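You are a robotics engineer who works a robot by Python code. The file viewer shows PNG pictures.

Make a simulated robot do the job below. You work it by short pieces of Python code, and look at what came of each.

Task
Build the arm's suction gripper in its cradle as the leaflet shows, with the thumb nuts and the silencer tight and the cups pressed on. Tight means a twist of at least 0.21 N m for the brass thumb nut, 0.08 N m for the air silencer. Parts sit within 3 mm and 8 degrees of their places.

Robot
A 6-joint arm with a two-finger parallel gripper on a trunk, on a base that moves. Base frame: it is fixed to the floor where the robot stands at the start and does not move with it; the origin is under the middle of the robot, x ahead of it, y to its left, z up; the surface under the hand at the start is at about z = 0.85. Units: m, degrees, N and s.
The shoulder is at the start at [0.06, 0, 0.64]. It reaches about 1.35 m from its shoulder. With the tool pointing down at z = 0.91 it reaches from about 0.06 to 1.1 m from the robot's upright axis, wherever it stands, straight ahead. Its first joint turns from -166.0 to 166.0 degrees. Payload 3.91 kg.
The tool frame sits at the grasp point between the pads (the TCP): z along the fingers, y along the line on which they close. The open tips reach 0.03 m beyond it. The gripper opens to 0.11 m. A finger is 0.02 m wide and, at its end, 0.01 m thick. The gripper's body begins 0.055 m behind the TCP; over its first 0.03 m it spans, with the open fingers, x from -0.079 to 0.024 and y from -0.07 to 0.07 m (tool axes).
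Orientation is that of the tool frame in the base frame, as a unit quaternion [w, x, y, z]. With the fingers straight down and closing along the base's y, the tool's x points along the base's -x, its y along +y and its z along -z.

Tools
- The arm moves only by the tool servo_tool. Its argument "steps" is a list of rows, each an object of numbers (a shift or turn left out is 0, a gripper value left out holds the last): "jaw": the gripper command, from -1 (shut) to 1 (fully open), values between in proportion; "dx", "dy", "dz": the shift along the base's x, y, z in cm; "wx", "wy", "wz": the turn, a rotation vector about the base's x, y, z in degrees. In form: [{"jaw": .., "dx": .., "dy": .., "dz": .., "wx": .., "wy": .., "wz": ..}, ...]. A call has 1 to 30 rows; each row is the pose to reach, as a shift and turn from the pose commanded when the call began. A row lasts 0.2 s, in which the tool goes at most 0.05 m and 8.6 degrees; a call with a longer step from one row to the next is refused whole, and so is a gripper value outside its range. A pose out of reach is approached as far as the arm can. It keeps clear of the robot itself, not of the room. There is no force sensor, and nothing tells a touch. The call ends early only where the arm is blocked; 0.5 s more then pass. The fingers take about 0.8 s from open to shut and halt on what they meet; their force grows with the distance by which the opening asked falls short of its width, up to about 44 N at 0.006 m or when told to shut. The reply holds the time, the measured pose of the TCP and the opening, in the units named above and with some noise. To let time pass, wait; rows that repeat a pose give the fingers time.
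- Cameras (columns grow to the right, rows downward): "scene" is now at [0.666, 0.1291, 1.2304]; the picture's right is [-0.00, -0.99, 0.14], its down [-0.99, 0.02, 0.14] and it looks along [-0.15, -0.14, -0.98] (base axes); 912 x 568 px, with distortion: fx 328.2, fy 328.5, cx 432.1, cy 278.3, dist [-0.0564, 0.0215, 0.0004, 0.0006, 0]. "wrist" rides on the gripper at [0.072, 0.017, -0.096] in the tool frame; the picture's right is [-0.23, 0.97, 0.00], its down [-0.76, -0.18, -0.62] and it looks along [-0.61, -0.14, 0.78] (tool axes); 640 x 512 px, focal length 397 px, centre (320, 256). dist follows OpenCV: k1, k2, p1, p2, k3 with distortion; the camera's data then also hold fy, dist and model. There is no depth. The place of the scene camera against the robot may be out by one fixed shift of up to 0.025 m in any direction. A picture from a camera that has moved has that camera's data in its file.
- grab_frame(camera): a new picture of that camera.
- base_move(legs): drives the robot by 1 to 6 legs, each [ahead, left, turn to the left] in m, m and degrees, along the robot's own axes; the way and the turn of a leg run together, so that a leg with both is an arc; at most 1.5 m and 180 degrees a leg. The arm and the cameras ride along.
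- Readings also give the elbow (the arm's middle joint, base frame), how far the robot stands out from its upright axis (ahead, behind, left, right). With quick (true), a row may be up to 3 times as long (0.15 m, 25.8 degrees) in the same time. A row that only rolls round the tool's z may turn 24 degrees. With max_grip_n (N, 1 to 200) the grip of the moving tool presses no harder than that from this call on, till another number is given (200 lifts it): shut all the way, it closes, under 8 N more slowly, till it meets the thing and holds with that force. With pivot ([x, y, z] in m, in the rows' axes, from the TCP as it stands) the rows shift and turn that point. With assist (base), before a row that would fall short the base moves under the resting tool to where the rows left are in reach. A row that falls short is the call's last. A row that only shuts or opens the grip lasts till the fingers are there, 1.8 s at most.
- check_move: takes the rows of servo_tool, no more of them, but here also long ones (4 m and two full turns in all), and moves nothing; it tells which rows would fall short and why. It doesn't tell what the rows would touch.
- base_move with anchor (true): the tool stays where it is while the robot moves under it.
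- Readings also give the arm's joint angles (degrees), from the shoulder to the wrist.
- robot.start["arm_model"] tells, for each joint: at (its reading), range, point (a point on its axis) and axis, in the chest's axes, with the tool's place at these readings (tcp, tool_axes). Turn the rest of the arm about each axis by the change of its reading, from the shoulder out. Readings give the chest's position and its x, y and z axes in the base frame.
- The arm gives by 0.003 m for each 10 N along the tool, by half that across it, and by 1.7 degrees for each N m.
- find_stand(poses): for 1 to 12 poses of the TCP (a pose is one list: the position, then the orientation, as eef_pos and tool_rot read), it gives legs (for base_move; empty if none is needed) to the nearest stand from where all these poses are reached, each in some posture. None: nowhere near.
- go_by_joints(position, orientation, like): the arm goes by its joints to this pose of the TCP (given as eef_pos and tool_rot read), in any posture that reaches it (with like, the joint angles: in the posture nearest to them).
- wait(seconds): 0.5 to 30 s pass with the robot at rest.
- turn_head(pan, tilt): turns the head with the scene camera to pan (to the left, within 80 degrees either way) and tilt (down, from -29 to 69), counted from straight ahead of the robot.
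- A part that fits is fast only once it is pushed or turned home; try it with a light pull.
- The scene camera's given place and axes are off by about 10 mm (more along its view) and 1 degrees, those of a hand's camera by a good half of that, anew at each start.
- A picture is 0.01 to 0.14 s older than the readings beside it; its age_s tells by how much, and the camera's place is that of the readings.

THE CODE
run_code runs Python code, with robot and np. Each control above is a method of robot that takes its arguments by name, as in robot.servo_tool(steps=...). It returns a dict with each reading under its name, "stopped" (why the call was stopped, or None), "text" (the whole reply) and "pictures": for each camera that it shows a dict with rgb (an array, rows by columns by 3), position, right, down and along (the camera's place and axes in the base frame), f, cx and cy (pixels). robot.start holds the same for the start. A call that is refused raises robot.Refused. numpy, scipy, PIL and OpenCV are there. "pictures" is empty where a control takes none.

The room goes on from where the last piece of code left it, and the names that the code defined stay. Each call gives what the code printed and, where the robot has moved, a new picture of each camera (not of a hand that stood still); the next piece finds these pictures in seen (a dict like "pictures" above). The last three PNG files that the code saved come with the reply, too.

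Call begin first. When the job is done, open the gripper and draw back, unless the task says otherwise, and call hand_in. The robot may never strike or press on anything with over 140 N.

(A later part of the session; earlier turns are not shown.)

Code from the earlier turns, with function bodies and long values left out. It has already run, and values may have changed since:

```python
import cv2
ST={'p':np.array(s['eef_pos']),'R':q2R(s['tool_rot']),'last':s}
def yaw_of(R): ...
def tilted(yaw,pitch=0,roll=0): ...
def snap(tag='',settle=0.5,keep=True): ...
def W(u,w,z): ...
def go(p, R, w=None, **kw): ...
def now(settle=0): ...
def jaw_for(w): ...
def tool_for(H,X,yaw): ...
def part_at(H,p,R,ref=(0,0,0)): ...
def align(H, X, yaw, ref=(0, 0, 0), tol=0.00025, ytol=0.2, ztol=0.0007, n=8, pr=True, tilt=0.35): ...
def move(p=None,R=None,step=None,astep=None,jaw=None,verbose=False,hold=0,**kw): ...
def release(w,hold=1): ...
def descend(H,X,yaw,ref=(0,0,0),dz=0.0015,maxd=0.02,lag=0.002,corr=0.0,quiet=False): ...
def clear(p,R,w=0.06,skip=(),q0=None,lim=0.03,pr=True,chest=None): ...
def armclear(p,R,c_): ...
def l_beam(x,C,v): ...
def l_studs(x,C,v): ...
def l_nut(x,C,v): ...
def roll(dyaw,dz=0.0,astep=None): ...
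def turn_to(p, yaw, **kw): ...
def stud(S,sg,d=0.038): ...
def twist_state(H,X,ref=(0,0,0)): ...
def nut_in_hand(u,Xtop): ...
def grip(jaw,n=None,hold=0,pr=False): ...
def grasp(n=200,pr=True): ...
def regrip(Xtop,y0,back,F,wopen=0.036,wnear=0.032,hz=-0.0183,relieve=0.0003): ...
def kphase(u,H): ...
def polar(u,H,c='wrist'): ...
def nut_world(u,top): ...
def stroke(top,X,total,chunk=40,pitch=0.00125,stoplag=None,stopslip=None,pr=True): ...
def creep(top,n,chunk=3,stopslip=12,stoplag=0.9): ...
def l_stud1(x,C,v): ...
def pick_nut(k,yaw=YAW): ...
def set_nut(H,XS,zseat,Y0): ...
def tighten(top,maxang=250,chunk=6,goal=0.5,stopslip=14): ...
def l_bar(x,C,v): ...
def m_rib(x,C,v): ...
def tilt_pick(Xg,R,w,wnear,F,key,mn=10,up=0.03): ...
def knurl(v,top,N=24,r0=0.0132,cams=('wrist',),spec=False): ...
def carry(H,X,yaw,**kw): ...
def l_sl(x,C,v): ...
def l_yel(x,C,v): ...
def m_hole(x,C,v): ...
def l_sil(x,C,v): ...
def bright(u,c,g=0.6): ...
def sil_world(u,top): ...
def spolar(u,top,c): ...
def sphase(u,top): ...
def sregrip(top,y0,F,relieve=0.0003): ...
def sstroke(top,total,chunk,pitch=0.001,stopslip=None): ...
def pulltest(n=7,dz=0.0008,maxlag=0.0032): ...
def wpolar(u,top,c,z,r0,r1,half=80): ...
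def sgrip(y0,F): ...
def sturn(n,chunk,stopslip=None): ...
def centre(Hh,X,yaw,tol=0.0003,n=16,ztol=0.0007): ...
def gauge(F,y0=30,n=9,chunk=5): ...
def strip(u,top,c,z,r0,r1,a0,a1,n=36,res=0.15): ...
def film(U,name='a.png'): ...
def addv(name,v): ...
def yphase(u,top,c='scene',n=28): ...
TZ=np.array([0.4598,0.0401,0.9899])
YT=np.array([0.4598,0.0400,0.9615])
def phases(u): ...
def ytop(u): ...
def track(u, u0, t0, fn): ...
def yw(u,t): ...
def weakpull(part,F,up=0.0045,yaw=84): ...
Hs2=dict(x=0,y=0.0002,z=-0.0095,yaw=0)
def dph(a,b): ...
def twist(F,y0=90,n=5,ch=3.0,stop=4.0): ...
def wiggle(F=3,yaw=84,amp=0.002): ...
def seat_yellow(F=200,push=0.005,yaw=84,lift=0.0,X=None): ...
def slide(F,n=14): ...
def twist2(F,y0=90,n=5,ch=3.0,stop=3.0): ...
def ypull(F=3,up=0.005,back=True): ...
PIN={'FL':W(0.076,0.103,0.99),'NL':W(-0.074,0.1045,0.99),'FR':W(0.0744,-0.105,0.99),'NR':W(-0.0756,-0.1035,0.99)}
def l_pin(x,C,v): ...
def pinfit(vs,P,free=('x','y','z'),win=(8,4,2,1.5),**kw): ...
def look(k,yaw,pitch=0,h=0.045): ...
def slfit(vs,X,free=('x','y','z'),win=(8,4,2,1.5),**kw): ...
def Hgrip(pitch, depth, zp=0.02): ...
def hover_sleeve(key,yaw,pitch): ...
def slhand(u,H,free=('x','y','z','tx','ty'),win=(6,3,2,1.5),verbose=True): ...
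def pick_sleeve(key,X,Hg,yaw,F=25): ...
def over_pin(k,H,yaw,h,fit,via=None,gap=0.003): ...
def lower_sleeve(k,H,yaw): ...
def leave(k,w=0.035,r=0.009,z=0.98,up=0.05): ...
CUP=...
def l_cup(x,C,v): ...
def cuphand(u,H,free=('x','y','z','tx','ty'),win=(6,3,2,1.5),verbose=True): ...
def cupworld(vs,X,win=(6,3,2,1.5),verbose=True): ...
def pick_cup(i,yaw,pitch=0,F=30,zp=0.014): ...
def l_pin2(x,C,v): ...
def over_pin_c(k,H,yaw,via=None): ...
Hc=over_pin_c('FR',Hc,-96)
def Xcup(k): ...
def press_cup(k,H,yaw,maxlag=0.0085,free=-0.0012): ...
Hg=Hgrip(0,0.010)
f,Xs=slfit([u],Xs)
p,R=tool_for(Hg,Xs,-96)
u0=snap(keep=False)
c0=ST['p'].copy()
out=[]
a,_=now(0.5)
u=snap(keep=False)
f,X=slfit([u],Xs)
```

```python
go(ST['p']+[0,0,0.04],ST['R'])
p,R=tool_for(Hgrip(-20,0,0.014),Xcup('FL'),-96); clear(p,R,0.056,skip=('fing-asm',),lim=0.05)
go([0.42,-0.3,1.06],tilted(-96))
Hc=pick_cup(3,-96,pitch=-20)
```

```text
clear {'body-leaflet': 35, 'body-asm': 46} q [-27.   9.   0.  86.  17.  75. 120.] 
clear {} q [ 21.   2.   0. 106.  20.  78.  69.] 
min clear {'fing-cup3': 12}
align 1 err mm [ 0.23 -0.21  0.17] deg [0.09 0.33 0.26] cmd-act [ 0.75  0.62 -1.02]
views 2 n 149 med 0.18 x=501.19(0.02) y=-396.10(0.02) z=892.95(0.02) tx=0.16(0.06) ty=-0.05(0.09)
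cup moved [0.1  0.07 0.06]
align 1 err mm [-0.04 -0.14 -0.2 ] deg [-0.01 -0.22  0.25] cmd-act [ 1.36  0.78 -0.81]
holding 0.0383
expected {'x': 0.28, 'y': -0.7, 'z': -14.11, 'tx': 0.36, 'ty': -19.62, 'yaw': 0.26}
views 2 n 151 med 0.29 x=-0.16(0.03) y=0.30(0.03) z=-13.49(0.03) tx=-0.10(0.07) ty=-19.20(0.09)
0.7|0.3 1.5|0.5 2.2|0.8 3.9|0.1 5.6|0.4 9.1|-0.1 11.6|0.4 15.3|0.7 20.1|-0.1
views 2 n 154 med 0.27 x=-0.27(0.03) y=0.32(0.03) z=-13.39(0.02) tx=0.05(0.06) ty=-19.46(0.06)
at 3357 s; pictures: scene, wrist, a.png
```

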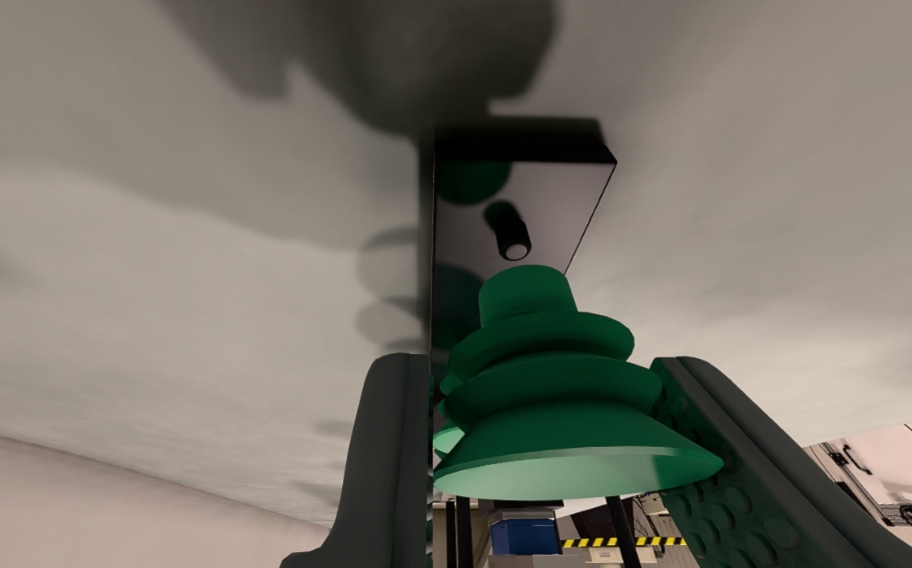

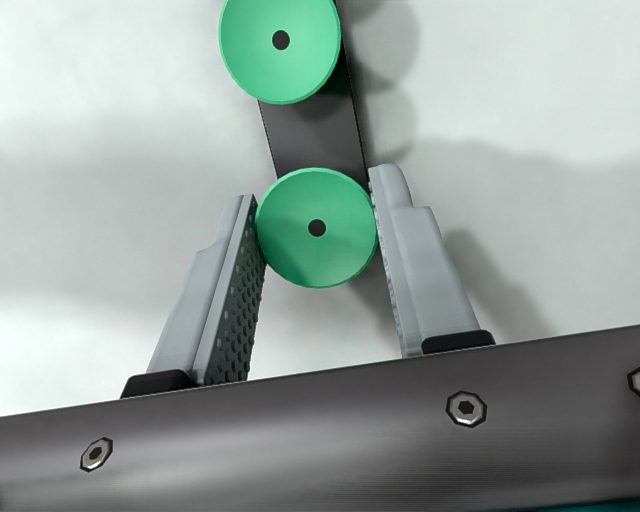

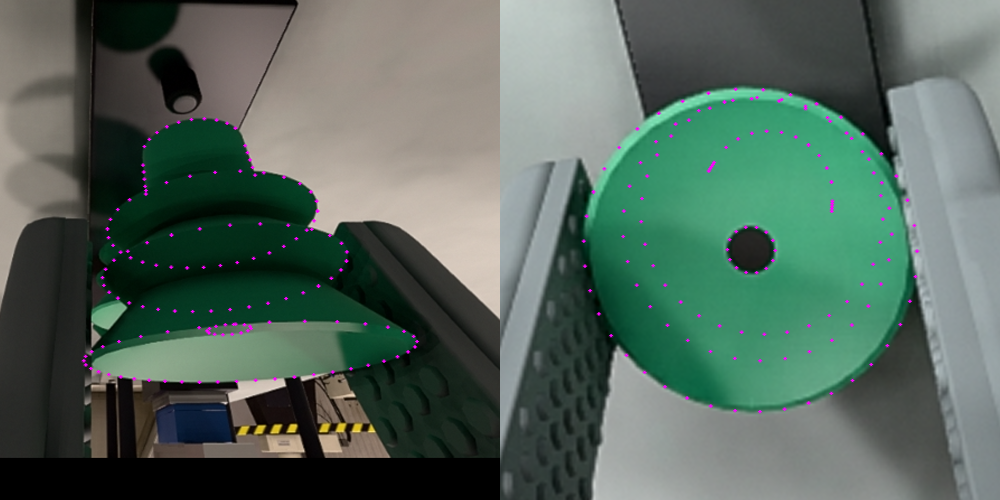

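```python
carry(Hc,np.r_[CUP[3][:2],0.93],-96); carry(Hc,np.r_[W(0.15,-0.40,1)[:2],0.93],-96); carry(Hc,np.r_[W(0.16,-0.24,1)[:2],0.94],-96)
Hc=over_pin_c('FL',Hc,-96,via=[(W(0.14,-0.06,1),-96),(W(0.09,0.03,1),-96)])
e,l=descend(Hc,Xcup('FL'),-96,ref=(0,0,-0.035),dz=0.001,maxd=0.018,lag=0.0018,corr=0.5)
u=snap(keep=False); H2=cuphand(u,Hc)
```

```text
views 2 n 151 med 0.29 x=-0.29(0.03) y=0.26(0.04) z=-13.40(0.03) tx=0.03(0.06) ty=-19.45(0.06)
views 1 n 31 med 0.31 x=546.26(0.08) y=133.42(0.09)
pin now [-0.02 -0.66]
align 2 err mm [-0.26  0.45 -0.09] deg [-0.16 -0.03  0.57] cmd-act [ 0.43  1.48 -1.26]
align 2 err mm [ 0.04 -0.15  0.21] deg [-0.16 -0.03  0.57] cmd-act [ 0.9   0.67 -1.11]
start part-goal [-0.04  0.14 12.99] deg [ 0.15  0.03 -0.57] cmd-act [ 0.9   0.67 -1.11] w 0.0383
(-0.1 0.2 12.4|0.4) (-0.2 0.4 10.8|-0.2) (-0.3 0.5 10.2|0.2) (0.3 -0.4 8.8|-0.2) (0.3 -0.1 8.5|0.5) (0.2 0.0 6.8|-0.2) (0.1 0.1 6.2|0.2) (-0.0 0.3 4.6|-0.4) (-0.1 -0.0 3.6|-0.4) (-0.1 0.0 3.0|0.0) (-0.2 -0.2 2.0|0.0) (-0.1 -0.1 1.5|0.5) (0.1 -0.0 0.7|0.7) (0.2 0.0 0.6|1.7) (0.1 0.0 0.7|2.7)
tilt [ 0.28  0.16 -0.6 ] w 0.0383
views 2 n 151 med 0.35 x=-0.24(0.04) y=0.25(0.04) z=-13.47(0.05) tx=0.09(0.09) ty=-19.36(0.11)
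at 3396 s; pictures: scene, wrist, a.png
```

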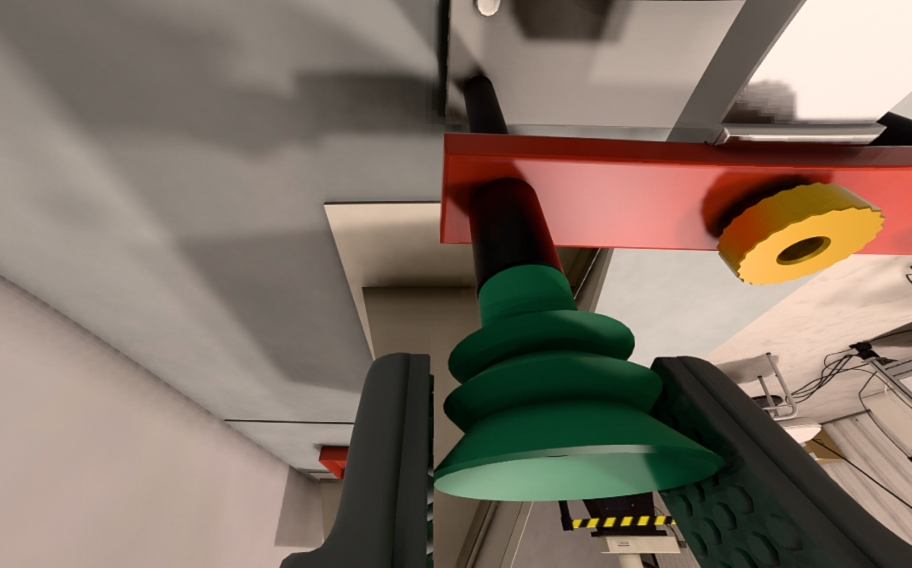

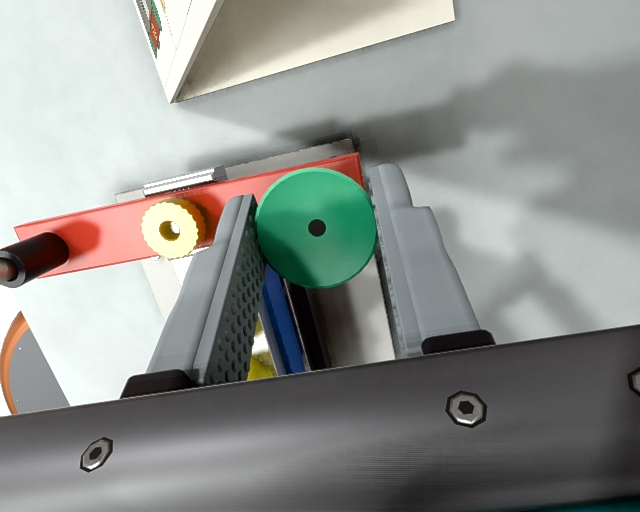

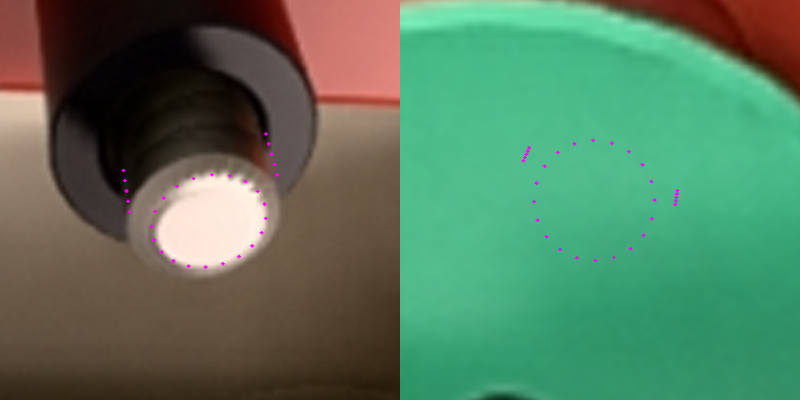

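```python
a,_=now(); move(np.r_[ST['p'][:2],a[2]-0.0011],step=0.003); a0,_=now(0.5); c0=ST['p'].copy(); out=[]
for d in (0.001,0.0018,0.0025):
    move(c0+[0,0,d]); a,_=now(0.5); out.append('%.1f:%.2f'%(d*1000,(a-a0)[2]*1000))
print('pull after ~9 N',out); move(c0-[0,0,0.001],step=0.001); now(0.5)
held=press_cup('FL',Hc,-96)
```

```text
pull after ~9 N ['1.0:0.06', '1.8:0.12', '2.5:0.12']
press 0.74|2.2(slip -0.00 ty 0.4) 0.47|3.2(slip -0.14 ty -0.0) 0.52|4.4(slip -0.10 ty -0.0) 0.47|5.6(slip -0.11 ty -0.1) 0.54|6.7(slip 0.01 ty 0.2) 0.51|7.9(slip 0.02 ty 0.1) 0.53|8.5(slip 0.03 ty 0.1)
rest z 0.67 pull 1.0:-0.11 1.8:0.05 2.5:0.07 HELD
at 3415 s; pictures: scene, wrist
```

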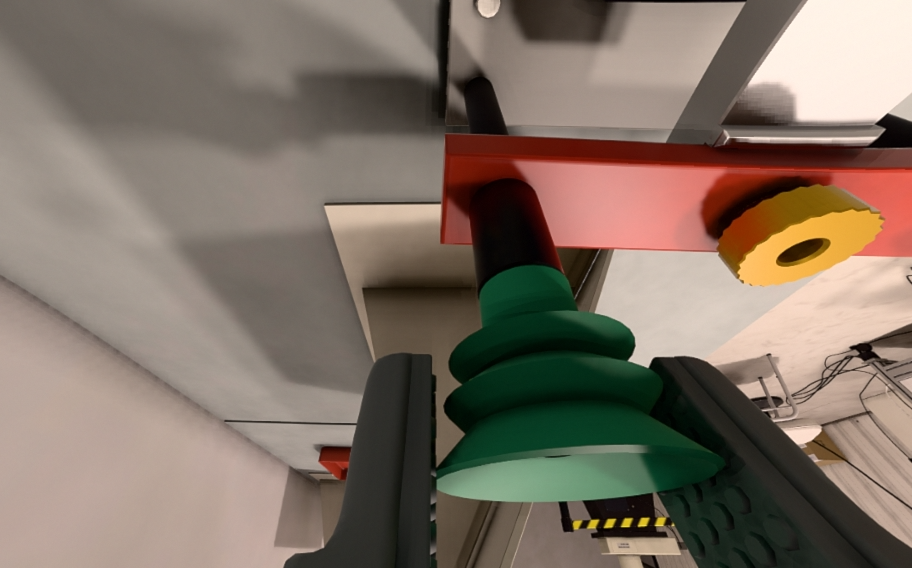

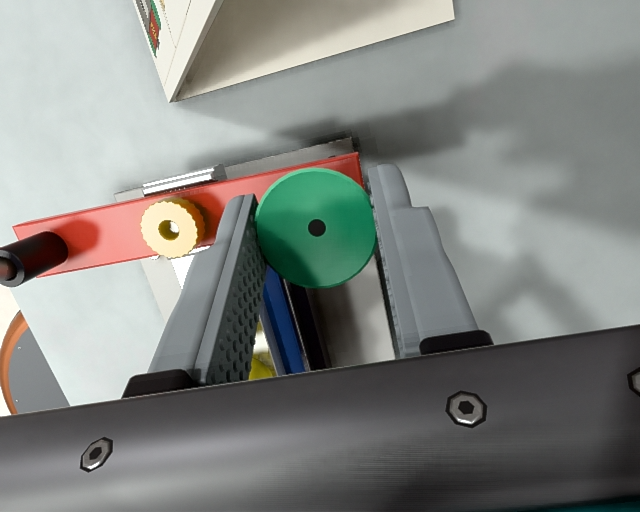

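```python
u=leave('FL',w=0.056,r=0.02,z=1.016,up=0.04); f,X=cupworld([u],Xcup('FL')); print('cup vs place',((X-Xcup('FL'))*1000).round(2))
go(W(0.09,0.02,1.11),tilted(-96,-10),mn=10); go(W(0.09,-0.2,1.09),tilted(-96),mn=10)
Hc=pick_cup(1,-96)
```

```text
views 2 n 144 med 0.22 x=546.35(0.02) y=133.84(0.03) z=1015.35(0.04) tx=0.16(0.07) ty=-0.09(0.12)
cup vs place [ 0.06 -0.24  0.55]
clear {} q [  3.   0.   0. 107.  -0.  73.  93.] 
min clear {'fing-cup1': 14}
align 3 err mm [-0.57  0.54 -0.25] deg [-0.22  0.03  0.31] cmd-act [ 0.64  1.61 -1.04]
views 2 n 152 med 0.18 x=514.53(0.02) y=-276.93(0.02) z=893.00(0.03) tx=0.02(0.11) ty=-0.28(0.15)
cup moved [0.19 0.05 0.16]
align 4 err mm [-0.28 -0.31 -0.2 ] deg [-0.22  0.02  0.31] cmd-act [ 0.88  1.02 -0.93]
holding 0.0384
expected {'x': 0.31, 'y': 0.2, 'z': -13.88, 'tx': 0.17, 'ty': -0.2, 'yaw': 0.32}
views 2 n 150 med 0.31 x=0.42(0.03) y=0.25(0.04) z=-13.78(0.03) tx=-0.11(0.10) ty=0.42(0.10)
1.4|-0.4 2.2|-0.2 3.0|-0.0 3.8|0.2 6.1|-0.1 8.9|0.1 12.2|-0.2 16.0|-0.0 19.8|0.2
views 2 n 148 med 0.18 x=0.49(0.02) y=0.26(0.02) z=-13.90(0.01) tx=-0.26(0.05) ty=0.91(0.04)
at 3447 s; pictures: scene, wrist, a.png
```

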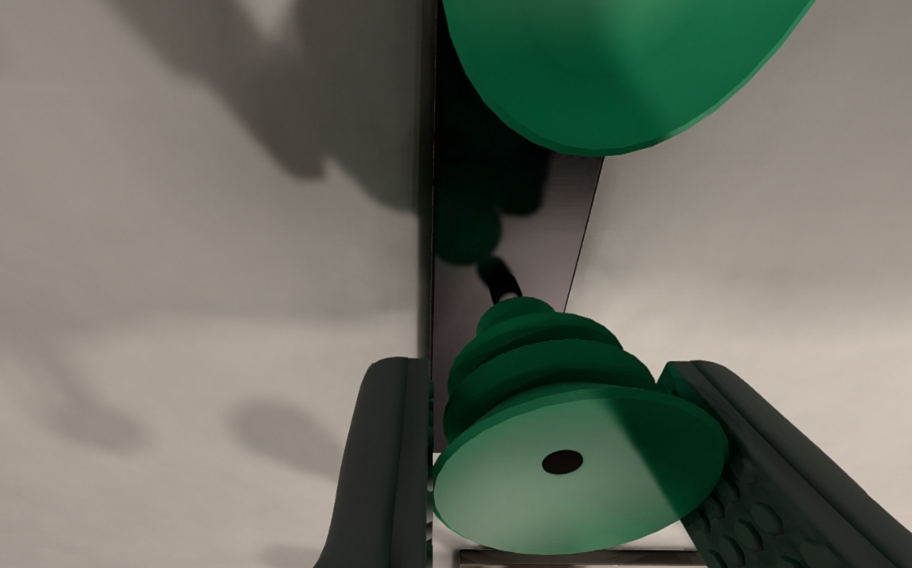

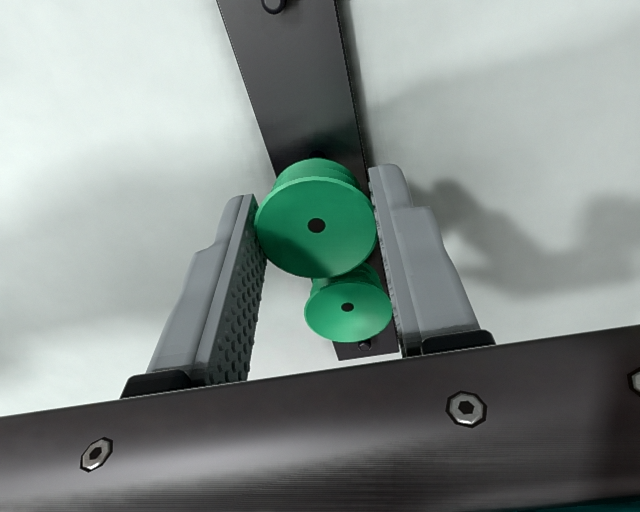

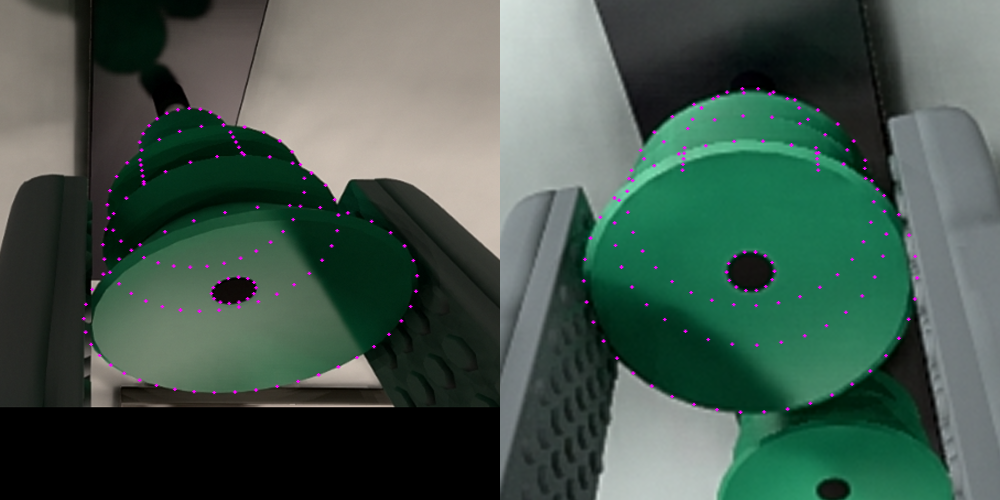

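```python
carry(Hc,np.r_[CUP[1][:2],0.925],-96); carry(Hc,np.r_[W(-0.05,-0.27,1)[:2],0.93],-80)
Hc=over_pin_c('NL',Hc,-66,via=[(W(-0.07,-0.1,1),-66)])
e,l=descend(Hc,Xcup('NL'),-66,ref=(0,0,-0.035),dz=0.001,maxd=0.018,lag=0.0018,corr=0.5)
u=snap(keep=False); H2=cuphand(u,Hc); held=False
if abs(e[2])<0.0015: held=press_cup('NL',Hc,-66)
```

```text
views 2 n 137 med 0.23 x=0.49(0.02) y=0.20(0.02) z=-13.89(0.02) tx=-0.25(0.09) ty=0.77(0.10)
views 2 n 62 med 0.35 x=397.75(0.07) y=153.06(0.07)
pin now [ 0.04 -0.23]
align 3 err mm [-0.8  -0.25 -0.31] deg [-0.1   0.39  0.48] cmd-act [ 0.28  0.62 -1.31]
align 2 err mm [-0.08 -0.09  0.23] deg [-0.3  -0.33 -0.02] cmd-act [ 0.43  0.96 -0.95]
start part-goal [ 0.09  0.09 13.07] deg [0.31 0.33 0.02] cmd-act [ 0.43  0.96 -1.05] w 0.0384
(-0.2 -0.0 12.0|-0.1) (-0.4 -0.1 11.0|-0.1) (0.2 0.2 10.1|0.0) (-0.1 0.2 9.3|0.2) (0.2 0.0 8.2|0.2) (-0.3 0.3 6.6|-0.5) (0.1 0.2 6.3|0.2) (0.2 0.1 5.1|0.0) (0.3 0.1 4.9|0.8) (0.3 -0.0 3.7|0.6) (0.4 -0.1 1.9|-0.2) (0.4 0.0 1.4|0.4) (-0.1 0.4 0.5|0.4) (-0.1 0.4 0.4|1.3) (-0.2 0.3 0.4|2.3)
tilt [0.33 0.41 0.06] w 0.0384
views 2 n 140 med 0.21 x=0.49(0.02) y=0.19(0.02) z=-13.88(0.02) tx=-0.20(0.08) ty=0.73(0.07)
press 0.41|3.3(slip 0.07 ty -0.3) 0.38|4.5(slip 0.04 ty -0.1) 0.29|5.6(slip 0.04 ty -0.2) 0.29|6.8(slip 0.03 ty -0.1) 0.35|8.1(slip 0.08 ty -0.4) 0.36|8.5(slip 0.09 ty -0.4)
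rest z 0.49 pull 1.0:0.10 1.8:0.09 2.5:0.31 LOOSE
at 3498 s; pictures: scene, wrist, a.png
```

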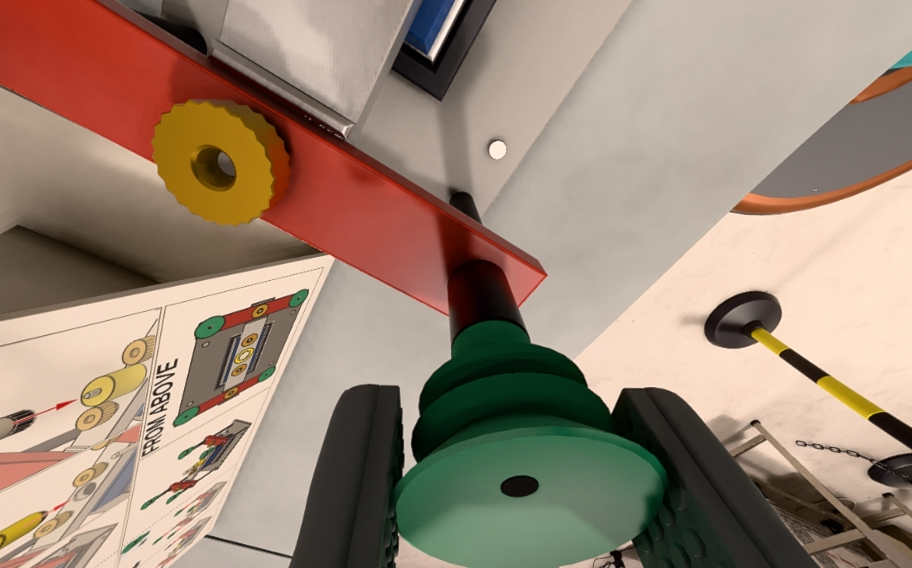

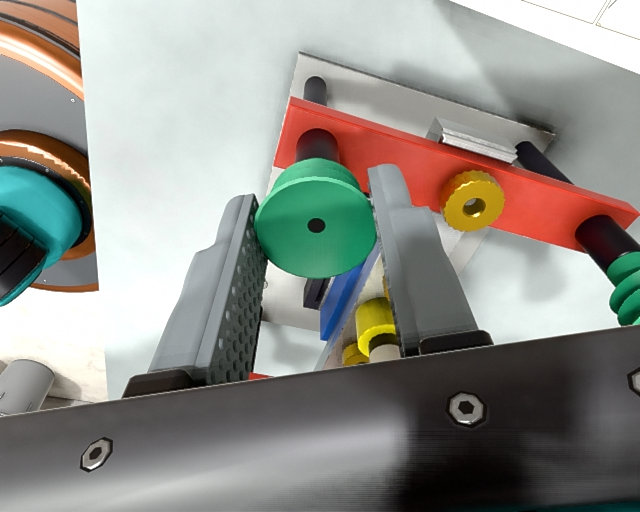

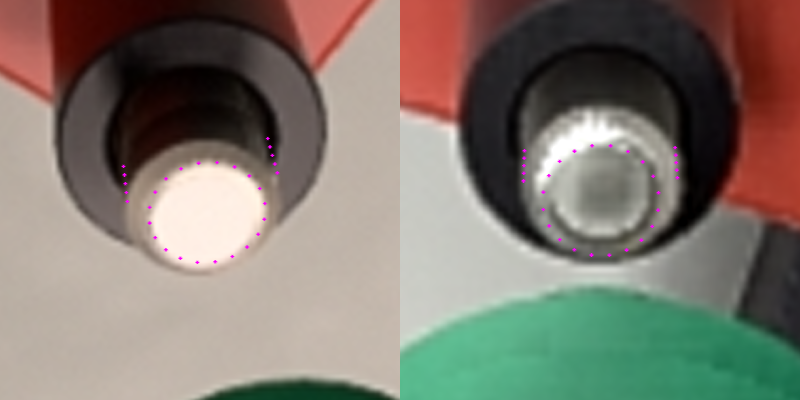

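```python
held=press_cup('NL',Hc,-66,maxlag=0.0075)
```

```text
press 0.42|2.8(slip 0.07 ty -0.2) 0.41|4.0(slip 0.06 ty -0.2) 0.31|5.1(slip 0.05 ty -0.1) 0.37|6.3(slip 0.10 ty -0.4) 0.34|7.5(slip 0.07 ty -0.2)
rest z 0.52 pull 1.0:0.10 1.8:0.09 2.5:0.30 LOOSE
at 3510 s; pictures: scene, wrist
```

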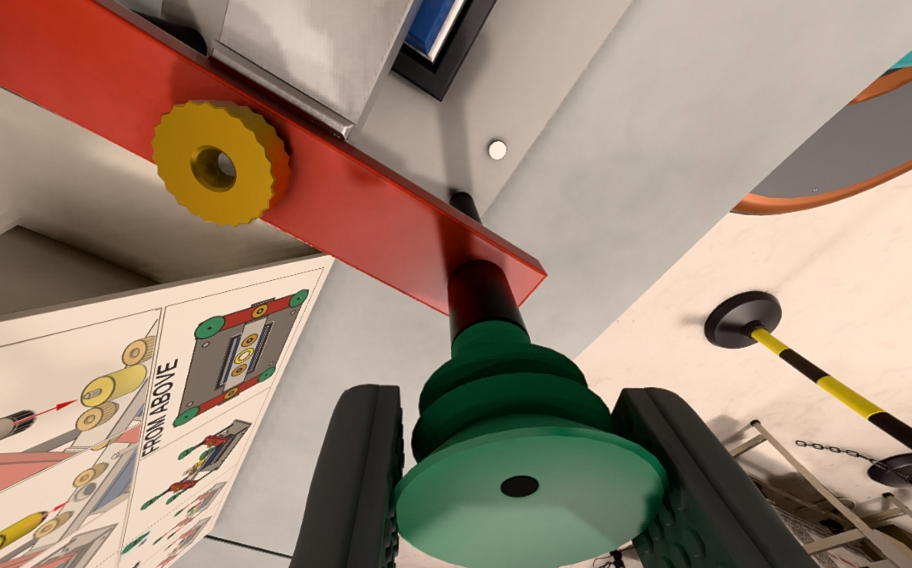

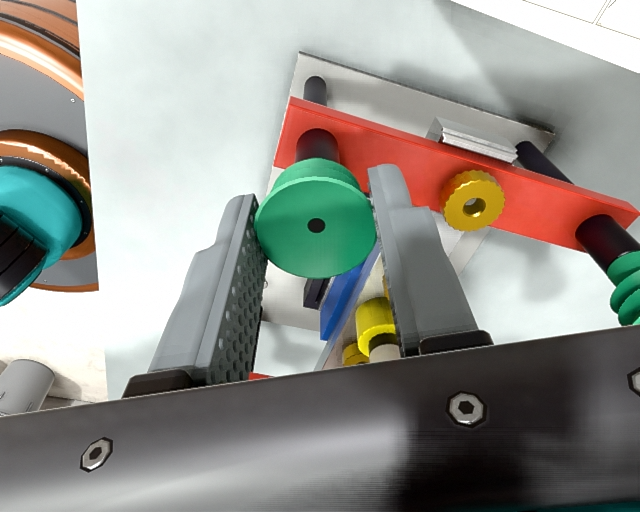

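```python
a,_=now(); move(np.r_[ST['p'][:2],a[2]-0.0012],step=0.003); u0=snap(keep=False); c0=ST['p'].copy(); out=[]
for d in (0.0015,0.0025,0.0032,0.0038):
    move(c0+[0,0,d]); u=snap(keep=False); out.append('%.1f:%.2f'%(d*1000,(u['p']-u0['p'])[2]*1000))
    if (u['p']-u0['p'])[2]>0.001: break
print(out)
def shift(a,b,box):
    x0,y0,x1,y1=box; g=lambda v:cv2.cvtColor(v['scene']['rgb'],cv2.COLOR_RGB2GRAY)[y0:y1,x0:x1].astype(np.float32)
    M=np.eye(2,3,dtype=np.float32); cv2.findTransformECC(g(a),g(b),M,cv2.MOTION_TRANSLATION); return M[:,2].round(2)
print('image shift: bar end',shift(u0,u,(520,240,560,300)),'end nut',shift(u0,u,(140,90,300,235)),'cradle screw',shift(u0,u,(480,132,516,168)),'cup',shift(u0,u,(490,465,550,505)))
move(c0-[0,0,0.001],step=0.001); now(0.5); move(c0-[0,0,0.005],step=0.002); a,_=now(0.5); print('back',((a-u0['p'])*1000).round(2))
```

```text
['1.5:0.11', '2.5:0.31', '3.2:0.41', '3.8:0.44']
image shift: bar end [0.09 0.67] end nut [0.85 0.41] cradle screw [0.32 0.73] cup [-0.12  0.2 ]
back [-0.3  -0.   -0.15]
at 3517 s; pictures: scene, wrist
```

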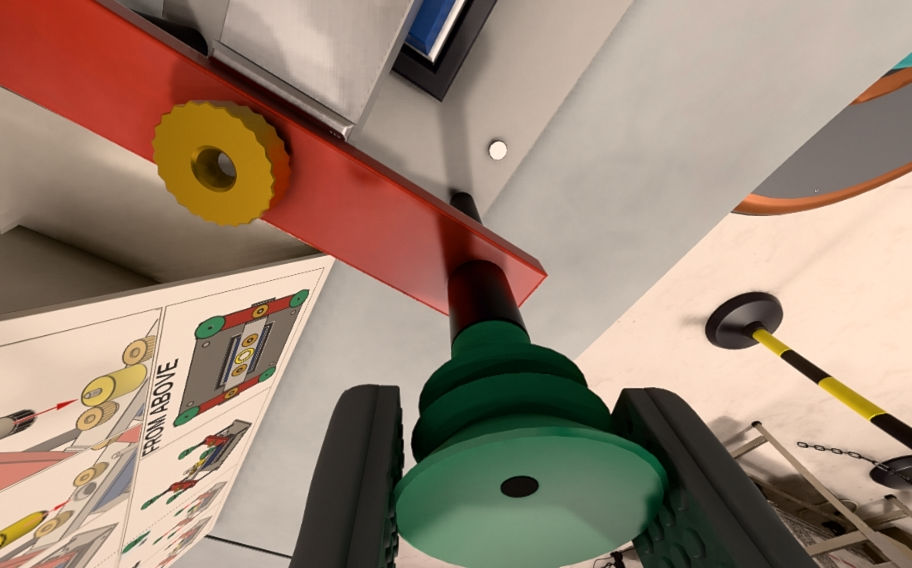

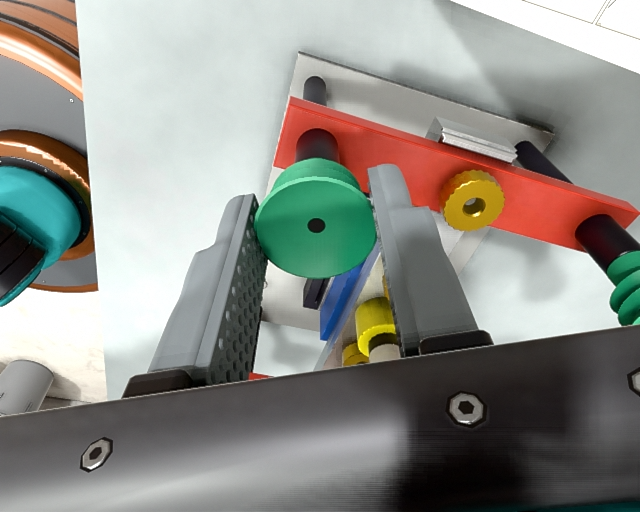

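```python
u=leave('NL',w=0.056,r=0.02,z=1.016,up=0.04); f,X=cupworld([u],Xcup('NL')); print('cup vs place',((X-Xcup('NL'))*1000).round(2))
go(ST['p']+[0,0,0.03],ST['R']); go(W(0.0,-0.25,1.09),tilted(-96),mn=10)
Hc=pick_cup(2,-96)
```

```text
views 2 n 145 med 0.19 x=397.93(0.03) y=153.22(0.02) z=1015.29(0.03) tx=0.00(0.14) ty=-0.20(0.16)
cup vs place [ 0.22 -0.07  0.49]
clear {} q [  8.   0.   0. 107.  -0.  72.  88.] 
min clear {'fing-cup2': 14}
align 1 err mm [ 0.19 -0.14 -0.01] deg [ 0.23 -0.03  0.2 ] cmd-act [ 0.72  0.98 -0.08]
views 2 n 149 med 0.16 x=507.85(0.02) y=-336.46(0.02) z=892.98(0.03) tx=0.12(0.10) ty=-0.27(0.12)
cup moved [0.15 0.13 0.24]
align 1 err mm [-0.15  0.19 -0.77] deg [ 0.22 -0.04  0.2 ] cmd-act [ 0.96  1.17 -1.06]
holding 0.0381
expected {'x': 0.34, 'y': 0.16, 'z': -14.32, 'tx': 0.21, 'ty': 0.17, 'yaw': 0.18}
views 2 n 147 med 0.23 x=0.66(0.02) y=0.27(0.03) z=-14.43(0.02) tx=-0.03(0.07) ty=0.69(0.05)
0.8|0.2 1.6|0.4 2.7|0.3 4.2|-0.2 6.0|0.0 8.8|0.2 11.5|0.5 16.1|-0.1 19.9|0.1
views 2 n 146 med 0.2 x=0.66(0.02) y=0.27(0.02) z=-14.46(0.02) tx=-0.11(0.06) ty=0.78(0.06)
at 3546 s; pictures: scene, wrist, a.png
```

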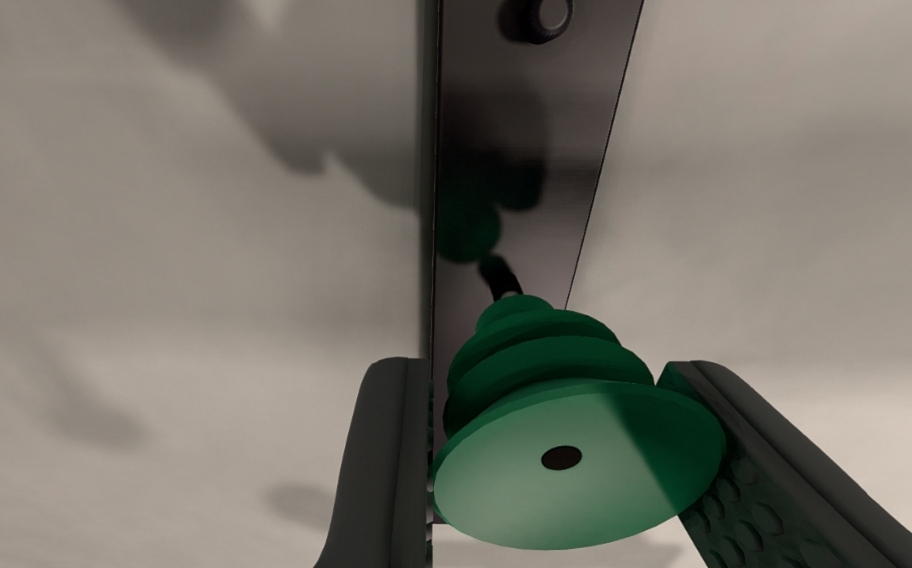

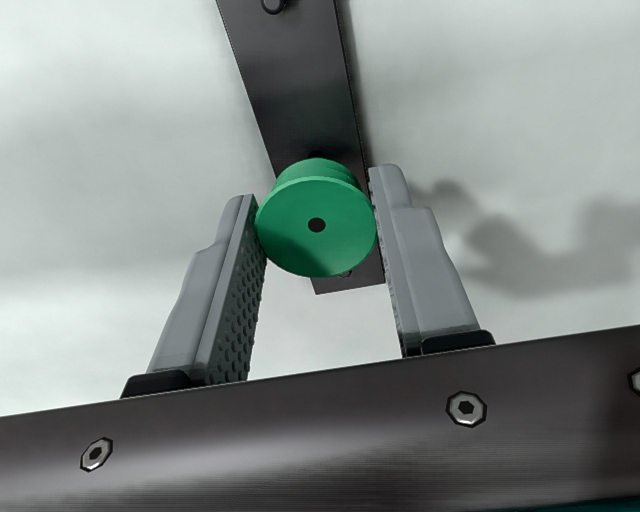

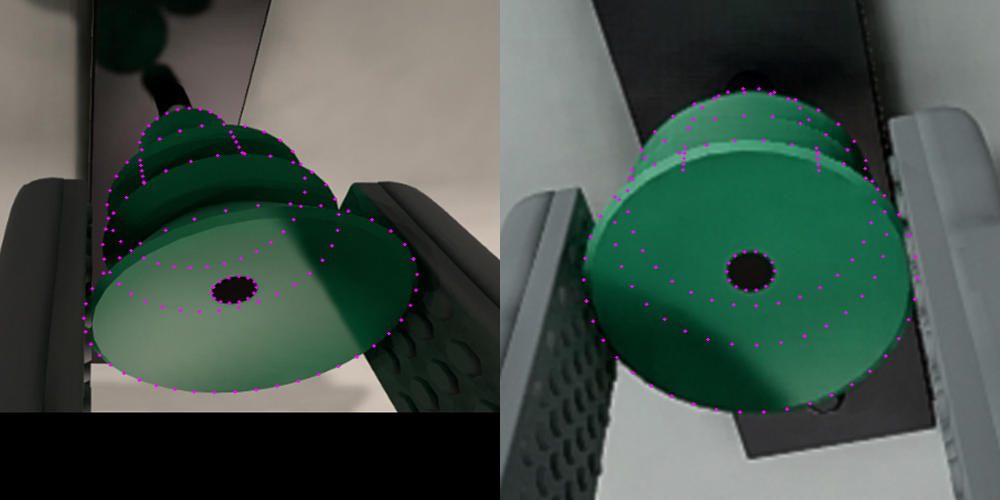

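```python
carry(Hc,np.r_[CUP[2][:2],0.925],-96); carry(Hc,np.r_[W(-0.06,-0.27,1)[:2],0.93],-96)
Hc=over_pin_c('NR',Hc,-96)
e,l=descend(Hc,Xcup('NR'),-96,ref=(0,0,-0.035),dz=0.001,maxd=0.018,lag=0.0018,corr=0.5)
u=snap(keep=False); H2=cuphand(u,Hc); held=False
if abs(e[2])<0.0015: held=press_cup('NR',Hc,-96)
```

```text
views 2 n 148 med 0.29 x=0.62(0.02) y=0.18(0.03) z=-14.35(0.02) tx=0.16(0.11) ty=0.46(0.08)
views 2 n 61 med 0.38 x=372.60(0.08) y=-53.30(0.08)
pin now [-0.56 -0.1 ]
align 1 err mm [-0.18  0.26 -0.35] deg [-0.2  -0.23  0.01] cmd-act [ 0.65 -0.14 -1.24]
align 4 err mm [-0.18 -0.04  0.05] deg [-0.2  -0.24  0.01] cmd-act [ 0.85 -0.2  -0.52]
start part-goal [ 0.18  0.04 13.15] deg [ 0.2   0.24 -0.01] cmd-act [ 0.85 -0.2  -0.52] w 0.0381
(0.1 -0.4 13.0|0.8) (-0.0 -0.8 11.9|0.7) (-0.0 -0.2 10.7|0.5) (-0.1 -0.7 9.5|0.3) (-0.1 0.1 8.4|0.2) (-0.0 0.5 7.2|0.1) (-0.1 0.3 6.2|0.0) (0.1 0.1 5.4|0.3) (0.1 0.5 4.2|0.1) (0.1 0.2 3.1|-0.1) (-0.0 -0.0 2.0|-0.2) (0.2 -0.1 1.2|0.1) (0.1 -0.3 0.1|-0.0) (0.0 0.1 0.5|1.4) (-0.1 0.1 0.5|2.3)
tilt [ 0.21  0.08 -0.01] w 0.0381
views 2 n 149 med 0.24 x=0.64(0.02) y=0.19(0.02) z=-14.37(0.02) tx=0.17(0.07) ty=0.58(0.08)
press 0.37|2.7(slip -0.01 ty 0.5) 0.45|4.0(slip -0.01 ty 0.5) 0.41|5.2(slip -0.00 ty 0.5) 0.38|6.3(slip 0.01 ty 0.5) 0.36|7.5(slip 0.02 ty 0.4) 0.30|8.5(slip -0.01 ty 0.6)
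rest z 0.59 pull 1.0:0.01 1.8:0.00 2.5:0.09 HELD
at 3592 s; pictures: scene, wrist, a.png
```

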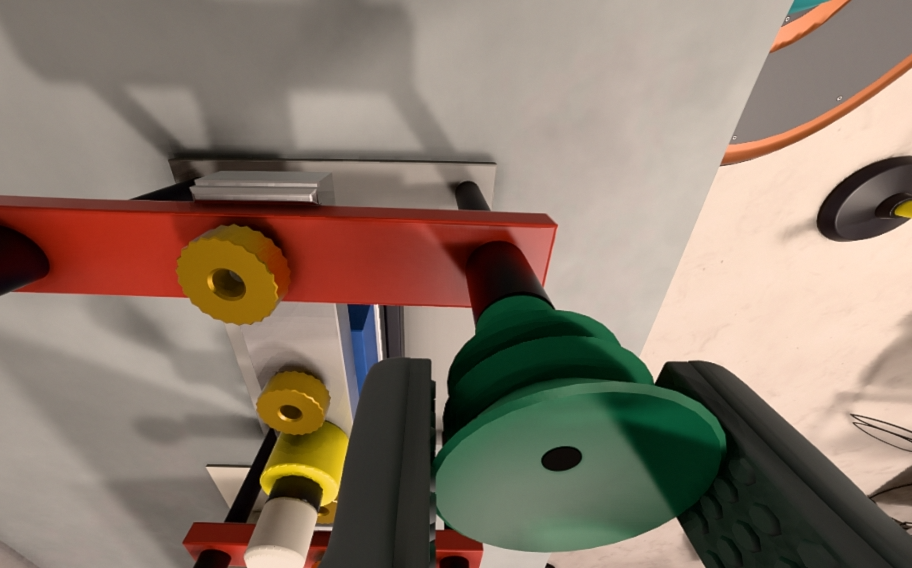

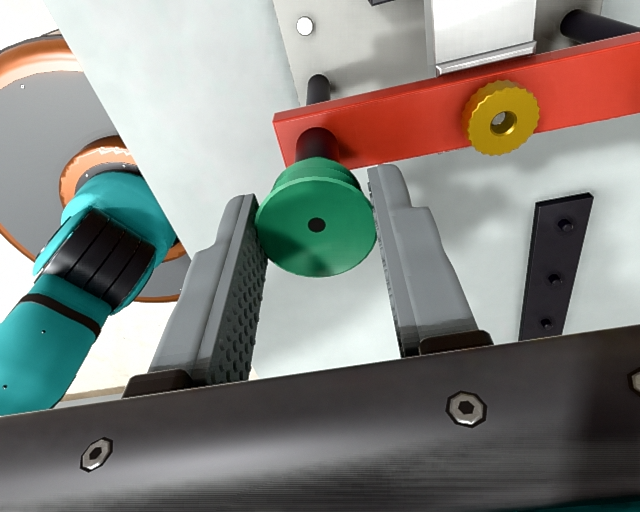

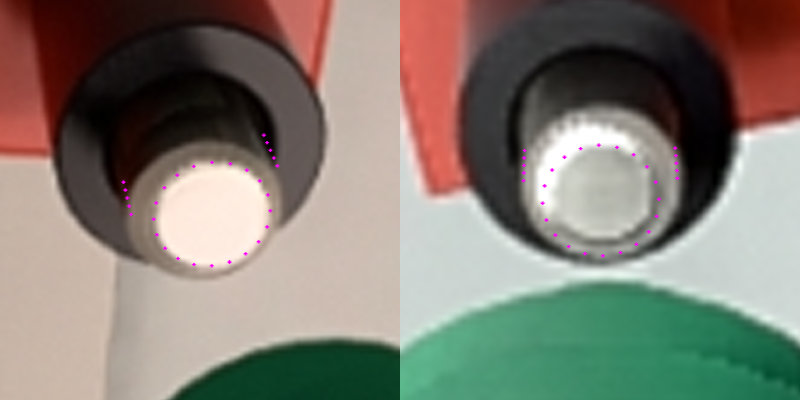

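```python
u=leave('NR',w=0.056,r=0.02,z=1.016,up=0.04); f,X=cupworld([u],Xcup('NR')); print('cup vs place',((X-Xcup('NR'))*1000).round(2))
for y in (160,135,110,84,60,30,0,-30,-60,-96):
    print(y,clear(TZ+[0,0,0.0105],tilted(y),0.031,skip=('fing-asm',),pr=False,lim=0.04),end=' ')
print()
for y in (84,-96): print('yellow grip',y,clear(YT+[0,0,0.0133],tilted(y),0.048,skip=('fing-asm',),pr=False,lim=0.04))
go(ST['p']+[0,0,0.02],ST['R']); turn_to(np.r_[TZ[:2],1.085],84,jaw=jaw_for(0.05))
go(np.r_[TZ[:2],1.03],tilted(84),step=0.015,skip=('fing-asm',)); u=snap(keep=False)
go(np.r_[TZ[:2],1.003],tilted(84),step=0.012,skip=('fing-asm',)); u=snap(keep=False)
print('yellow',((yw(u,YT)-YT)*1000).round(2),'sil',((sil_world(u,TZ)-TZ)*1000).round(2),np.round(phases(u),1))
```

```text
views 2 n 145 med 0.2 x=373.29(0.03) y=-53.54(0.02) z=1015.27(0.03) tx=0.01(0.13) ty=-0.26(0.17)
cup vs place [ 0.14 -0.34  0.47]
160 {'body-asm': 35} 135 {'body-asm': 30} 110 {'body-asm': 33} 84 {'body-asm': 30} 60 {'body-asm': 30} 30 {'body-asm': 28} 0 {} -30 {'body-asm': 28} -60 {'body-asm': 34} -96 {'body-asm': 30} 
yellow grip 84 {'body-asm': 22}
yellow grip -96 {'body-asm': 22}
yellow [-0.04  0.11  0.37] sil [-0.03  0.11  0.45] [18.9  3.7  1.4]
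at 3605 s; pictures: scene, wrist
```

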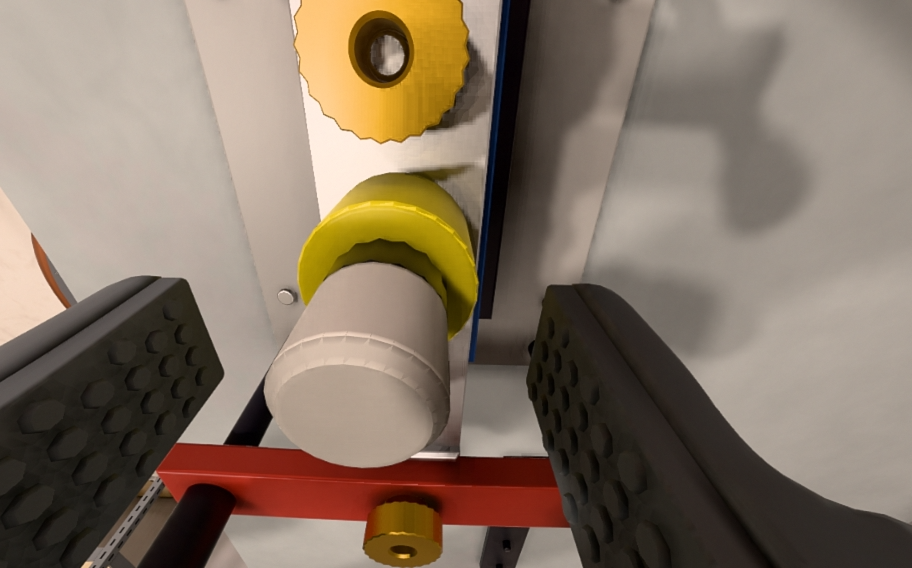

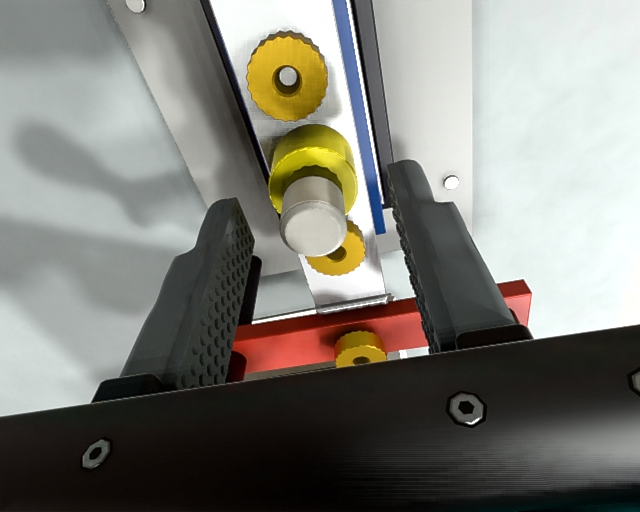

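```python
TL=TZ+[-0.00003,0.00011,0]
def ladder(Fs=(4,6,8,10,12,14,16,18),y0=110,ch=3.0,per=2):
    if ST['hold']: release(0.031)
    grip(jaw_for(0.029))
    if abs(yaw_of(ST['R'])-y0)>1: roll((y0-yaw_of(ST['R'])+180)%360-180,astep=10)
    align(Hs2,TL,y0,tol=0.0002,ytol=3,n=10,ztol=0.0006,tilt=0.22,pr=False); uf=snap(keep=False); cf=ST['p']-uf['p']
    grasp(Fs[0],False); u=snap(keep=False); p0=phases(u); y_=yaw_of(u['R'])
    print('e',((part_at(Hs2,uf['p'],uf['R'])[0]-TL)*1000).round(2),'shift',((u['p']-uf['p'])*1000).round(2),'phases',np.round(p0,1)); tot=np.zeros(3); log=[]
    for F in Fs:
        if F!=Fs[0]: grip(-1,F)
        d=np.zeros(3); h=0; lg=[]
        for j in range(per):
            roll(-ch); u=snap(keep=False); p=phases(u); d+=dph(p,p0); p0=p; h+=yaw_of(u['R'])-y_; y_=yaw_of(u['R']); lg.append((u['R']*ST['R'].inv()).as_rotvec(degrees=True)[2])
        tot+=d; log.append((F,h,*d)); print('  F',F,'hand %.1f sil %.1f yel %.1f/%.1f'%(h,*d),'lag',np.round(lg,2),'load',((ST['p']-u['p']-cf)*1000).round(2),'w',ST['last']['width'])
        if d[0]<0.8*h and d[1]<0.7*h: break
    print('  total sil %.1f yel %.1f/%.1f'%tuple(tot)); return log
log=ladder()
```

```text
e [-0.19  0.22 -0.19] shift [ 0.31 -0.3   0.53] phases [19.3  3.9  1.4]
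  F 4 hand -6.0 sil -1.1 yel 0.4/-0.5 lag [-0.04 -0.05] load [-0.09  0.04 -0.4 ] w 0.0217
  F 6 hand -6.0 sil -0.6 yel -3.9/-0.0 lag [-0.03 -0.03] load [-1.18  0.49 -0.97] w 0.0211
  F 8 hand -6.0 sil -7.1 yel -6.6/-4.9 lag [-0.04 -0.04] load [-0.94  0.61 -0.69] w 0.021
  total sil -8.8 yel -10.1/-5.5
at 3620 s; pictures: scene, wrist
```

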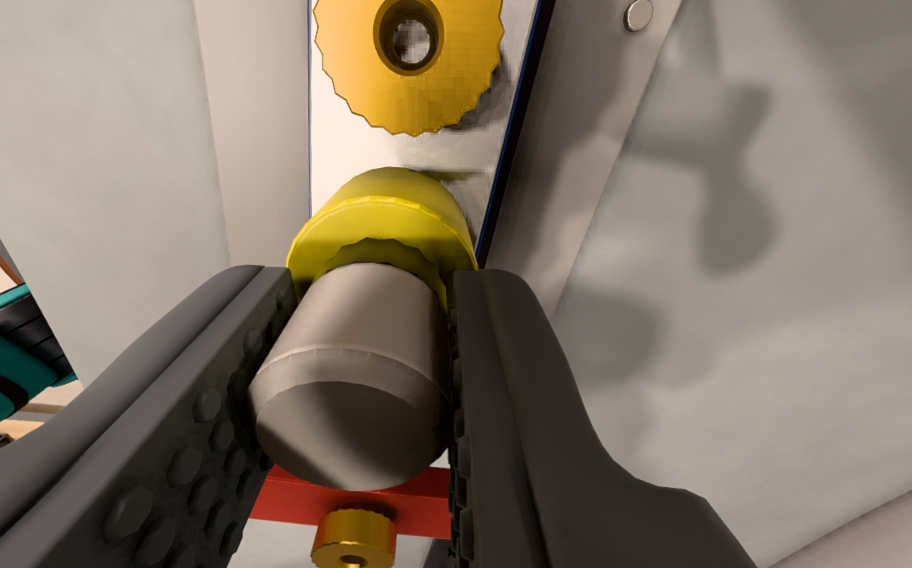

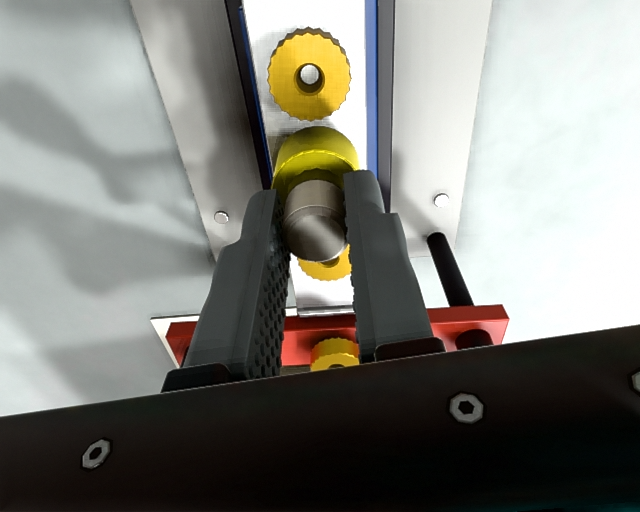

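```python
def lagrun(n,tag,ch=2.9883,track=True,keepz=None):
    L0=[];L1=[]; u=snap(keep=False,settle=0); p0=phases(u); tot=np.zeros(3); y_=yaw_of(u['R']); rel=[]
    for i in range(n):
        dz=0
        if keepz is not None: dz=-np.clip(keepz-(u['p'][2]-ST['p'][2]),0,0.001)*(keepz-(u['p'][2]-ST['p'][2])>0.0005)
        roll(-ch,dz); a,Ra=now(); L0.append((Ra*ST['R'].inv()).as_rotvec(degrees=True)[2])
        u=snap(keep=False); L1.append((u['R']*ST['R'].inv()).as_rotvec(degrees=True)[2]); p=phases(u); tot+=dph(p,p0); p0=p; rel.append(tot[0]-tot[2])
        if u['p'][2]<0.9945: print('slid down'); break
    print(tag,'lag now',np.round(L0,2),'later',np.round(L1,2),'mean %.3f'%np.mean(L0[1:]),'| hand %.1f sil %.1f yel %.1f/%.1f'%(yaw_of(u['R'])-y_,*tot),'z %.2f zlag %.1f'%(u['p'][2]*1000,(u['p'][2]-ST['p'][2])*1000))
    return L0
lagrun(6,'F8')
grasp(200,False); lagrun(6,'full')
a,_=now(); move(np.r_[ST['p'][:2],a[2]-0.0012-0.009],step=0.002); now(0.5)
lagrun(10,'press30',keepz=0.0102)
a,_=now(); move(np.r_[ST['p'][:2],a[2]-0.0012],step=0.003); now(0.5)
lagrun(6,'unloaded')
release(0.031); lagrun(6,'free')
```

```text
F8 lag now [-0.07 -0.12 -0.08 -0.13 -0.15 -0.11] later [-0.06 -0.08 -0.08 -0.1  -0.12 -0.12] mean -0.117 | hand -18.0 sil -19.3 yel -15.4/-21.1 z 1000.23 zlag 0.8
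full lag now [-0.15 -0.16 -0.18 -0.28 -0.1  -0.06] later [-0.13 -0.18 -0.21 -0.28 -0.08 -0.09] mean -0.156 | hand -17.9 sil -17.7 yel -16.4/-17.9 z 1000.23 zlag 0.8
press30 lag now [0.05 0.29 0.14 0.29 0.21 0.25 0.13 0.29 0.12 0.09] later [-0.01  0.2   0.01  0.2   0.02  0.16 -0.05  0.18 -0.05 -0.04] mean 0.200 | hand -29.8 sil -19.8 yel -6.6/-18.0 z 996.98 zlag 9.9
unloaded lag now [-0.2  -0.3  -0.04 -0.11 -0.13 -0.16] later [-0.23 -0.33 -0.09 -0.14 -0.15 -0.15] mean -0.148 | hand -17.9 sil -18.3 yel -17.6/-17.7 z 997.26 zlag 1.5
free lag now [-0.19 -0.2  -0.29 -0.33 -0.41  0.09] later [-0.17 -0.19 -0.25 -0.3  -0.4   0.08] mean -0.227 | hand -17.7 sil 0.0 yel -1.5/0.7 z 997.08 zlag 1.3
at 3662 s; pictures: scene, wrist
```

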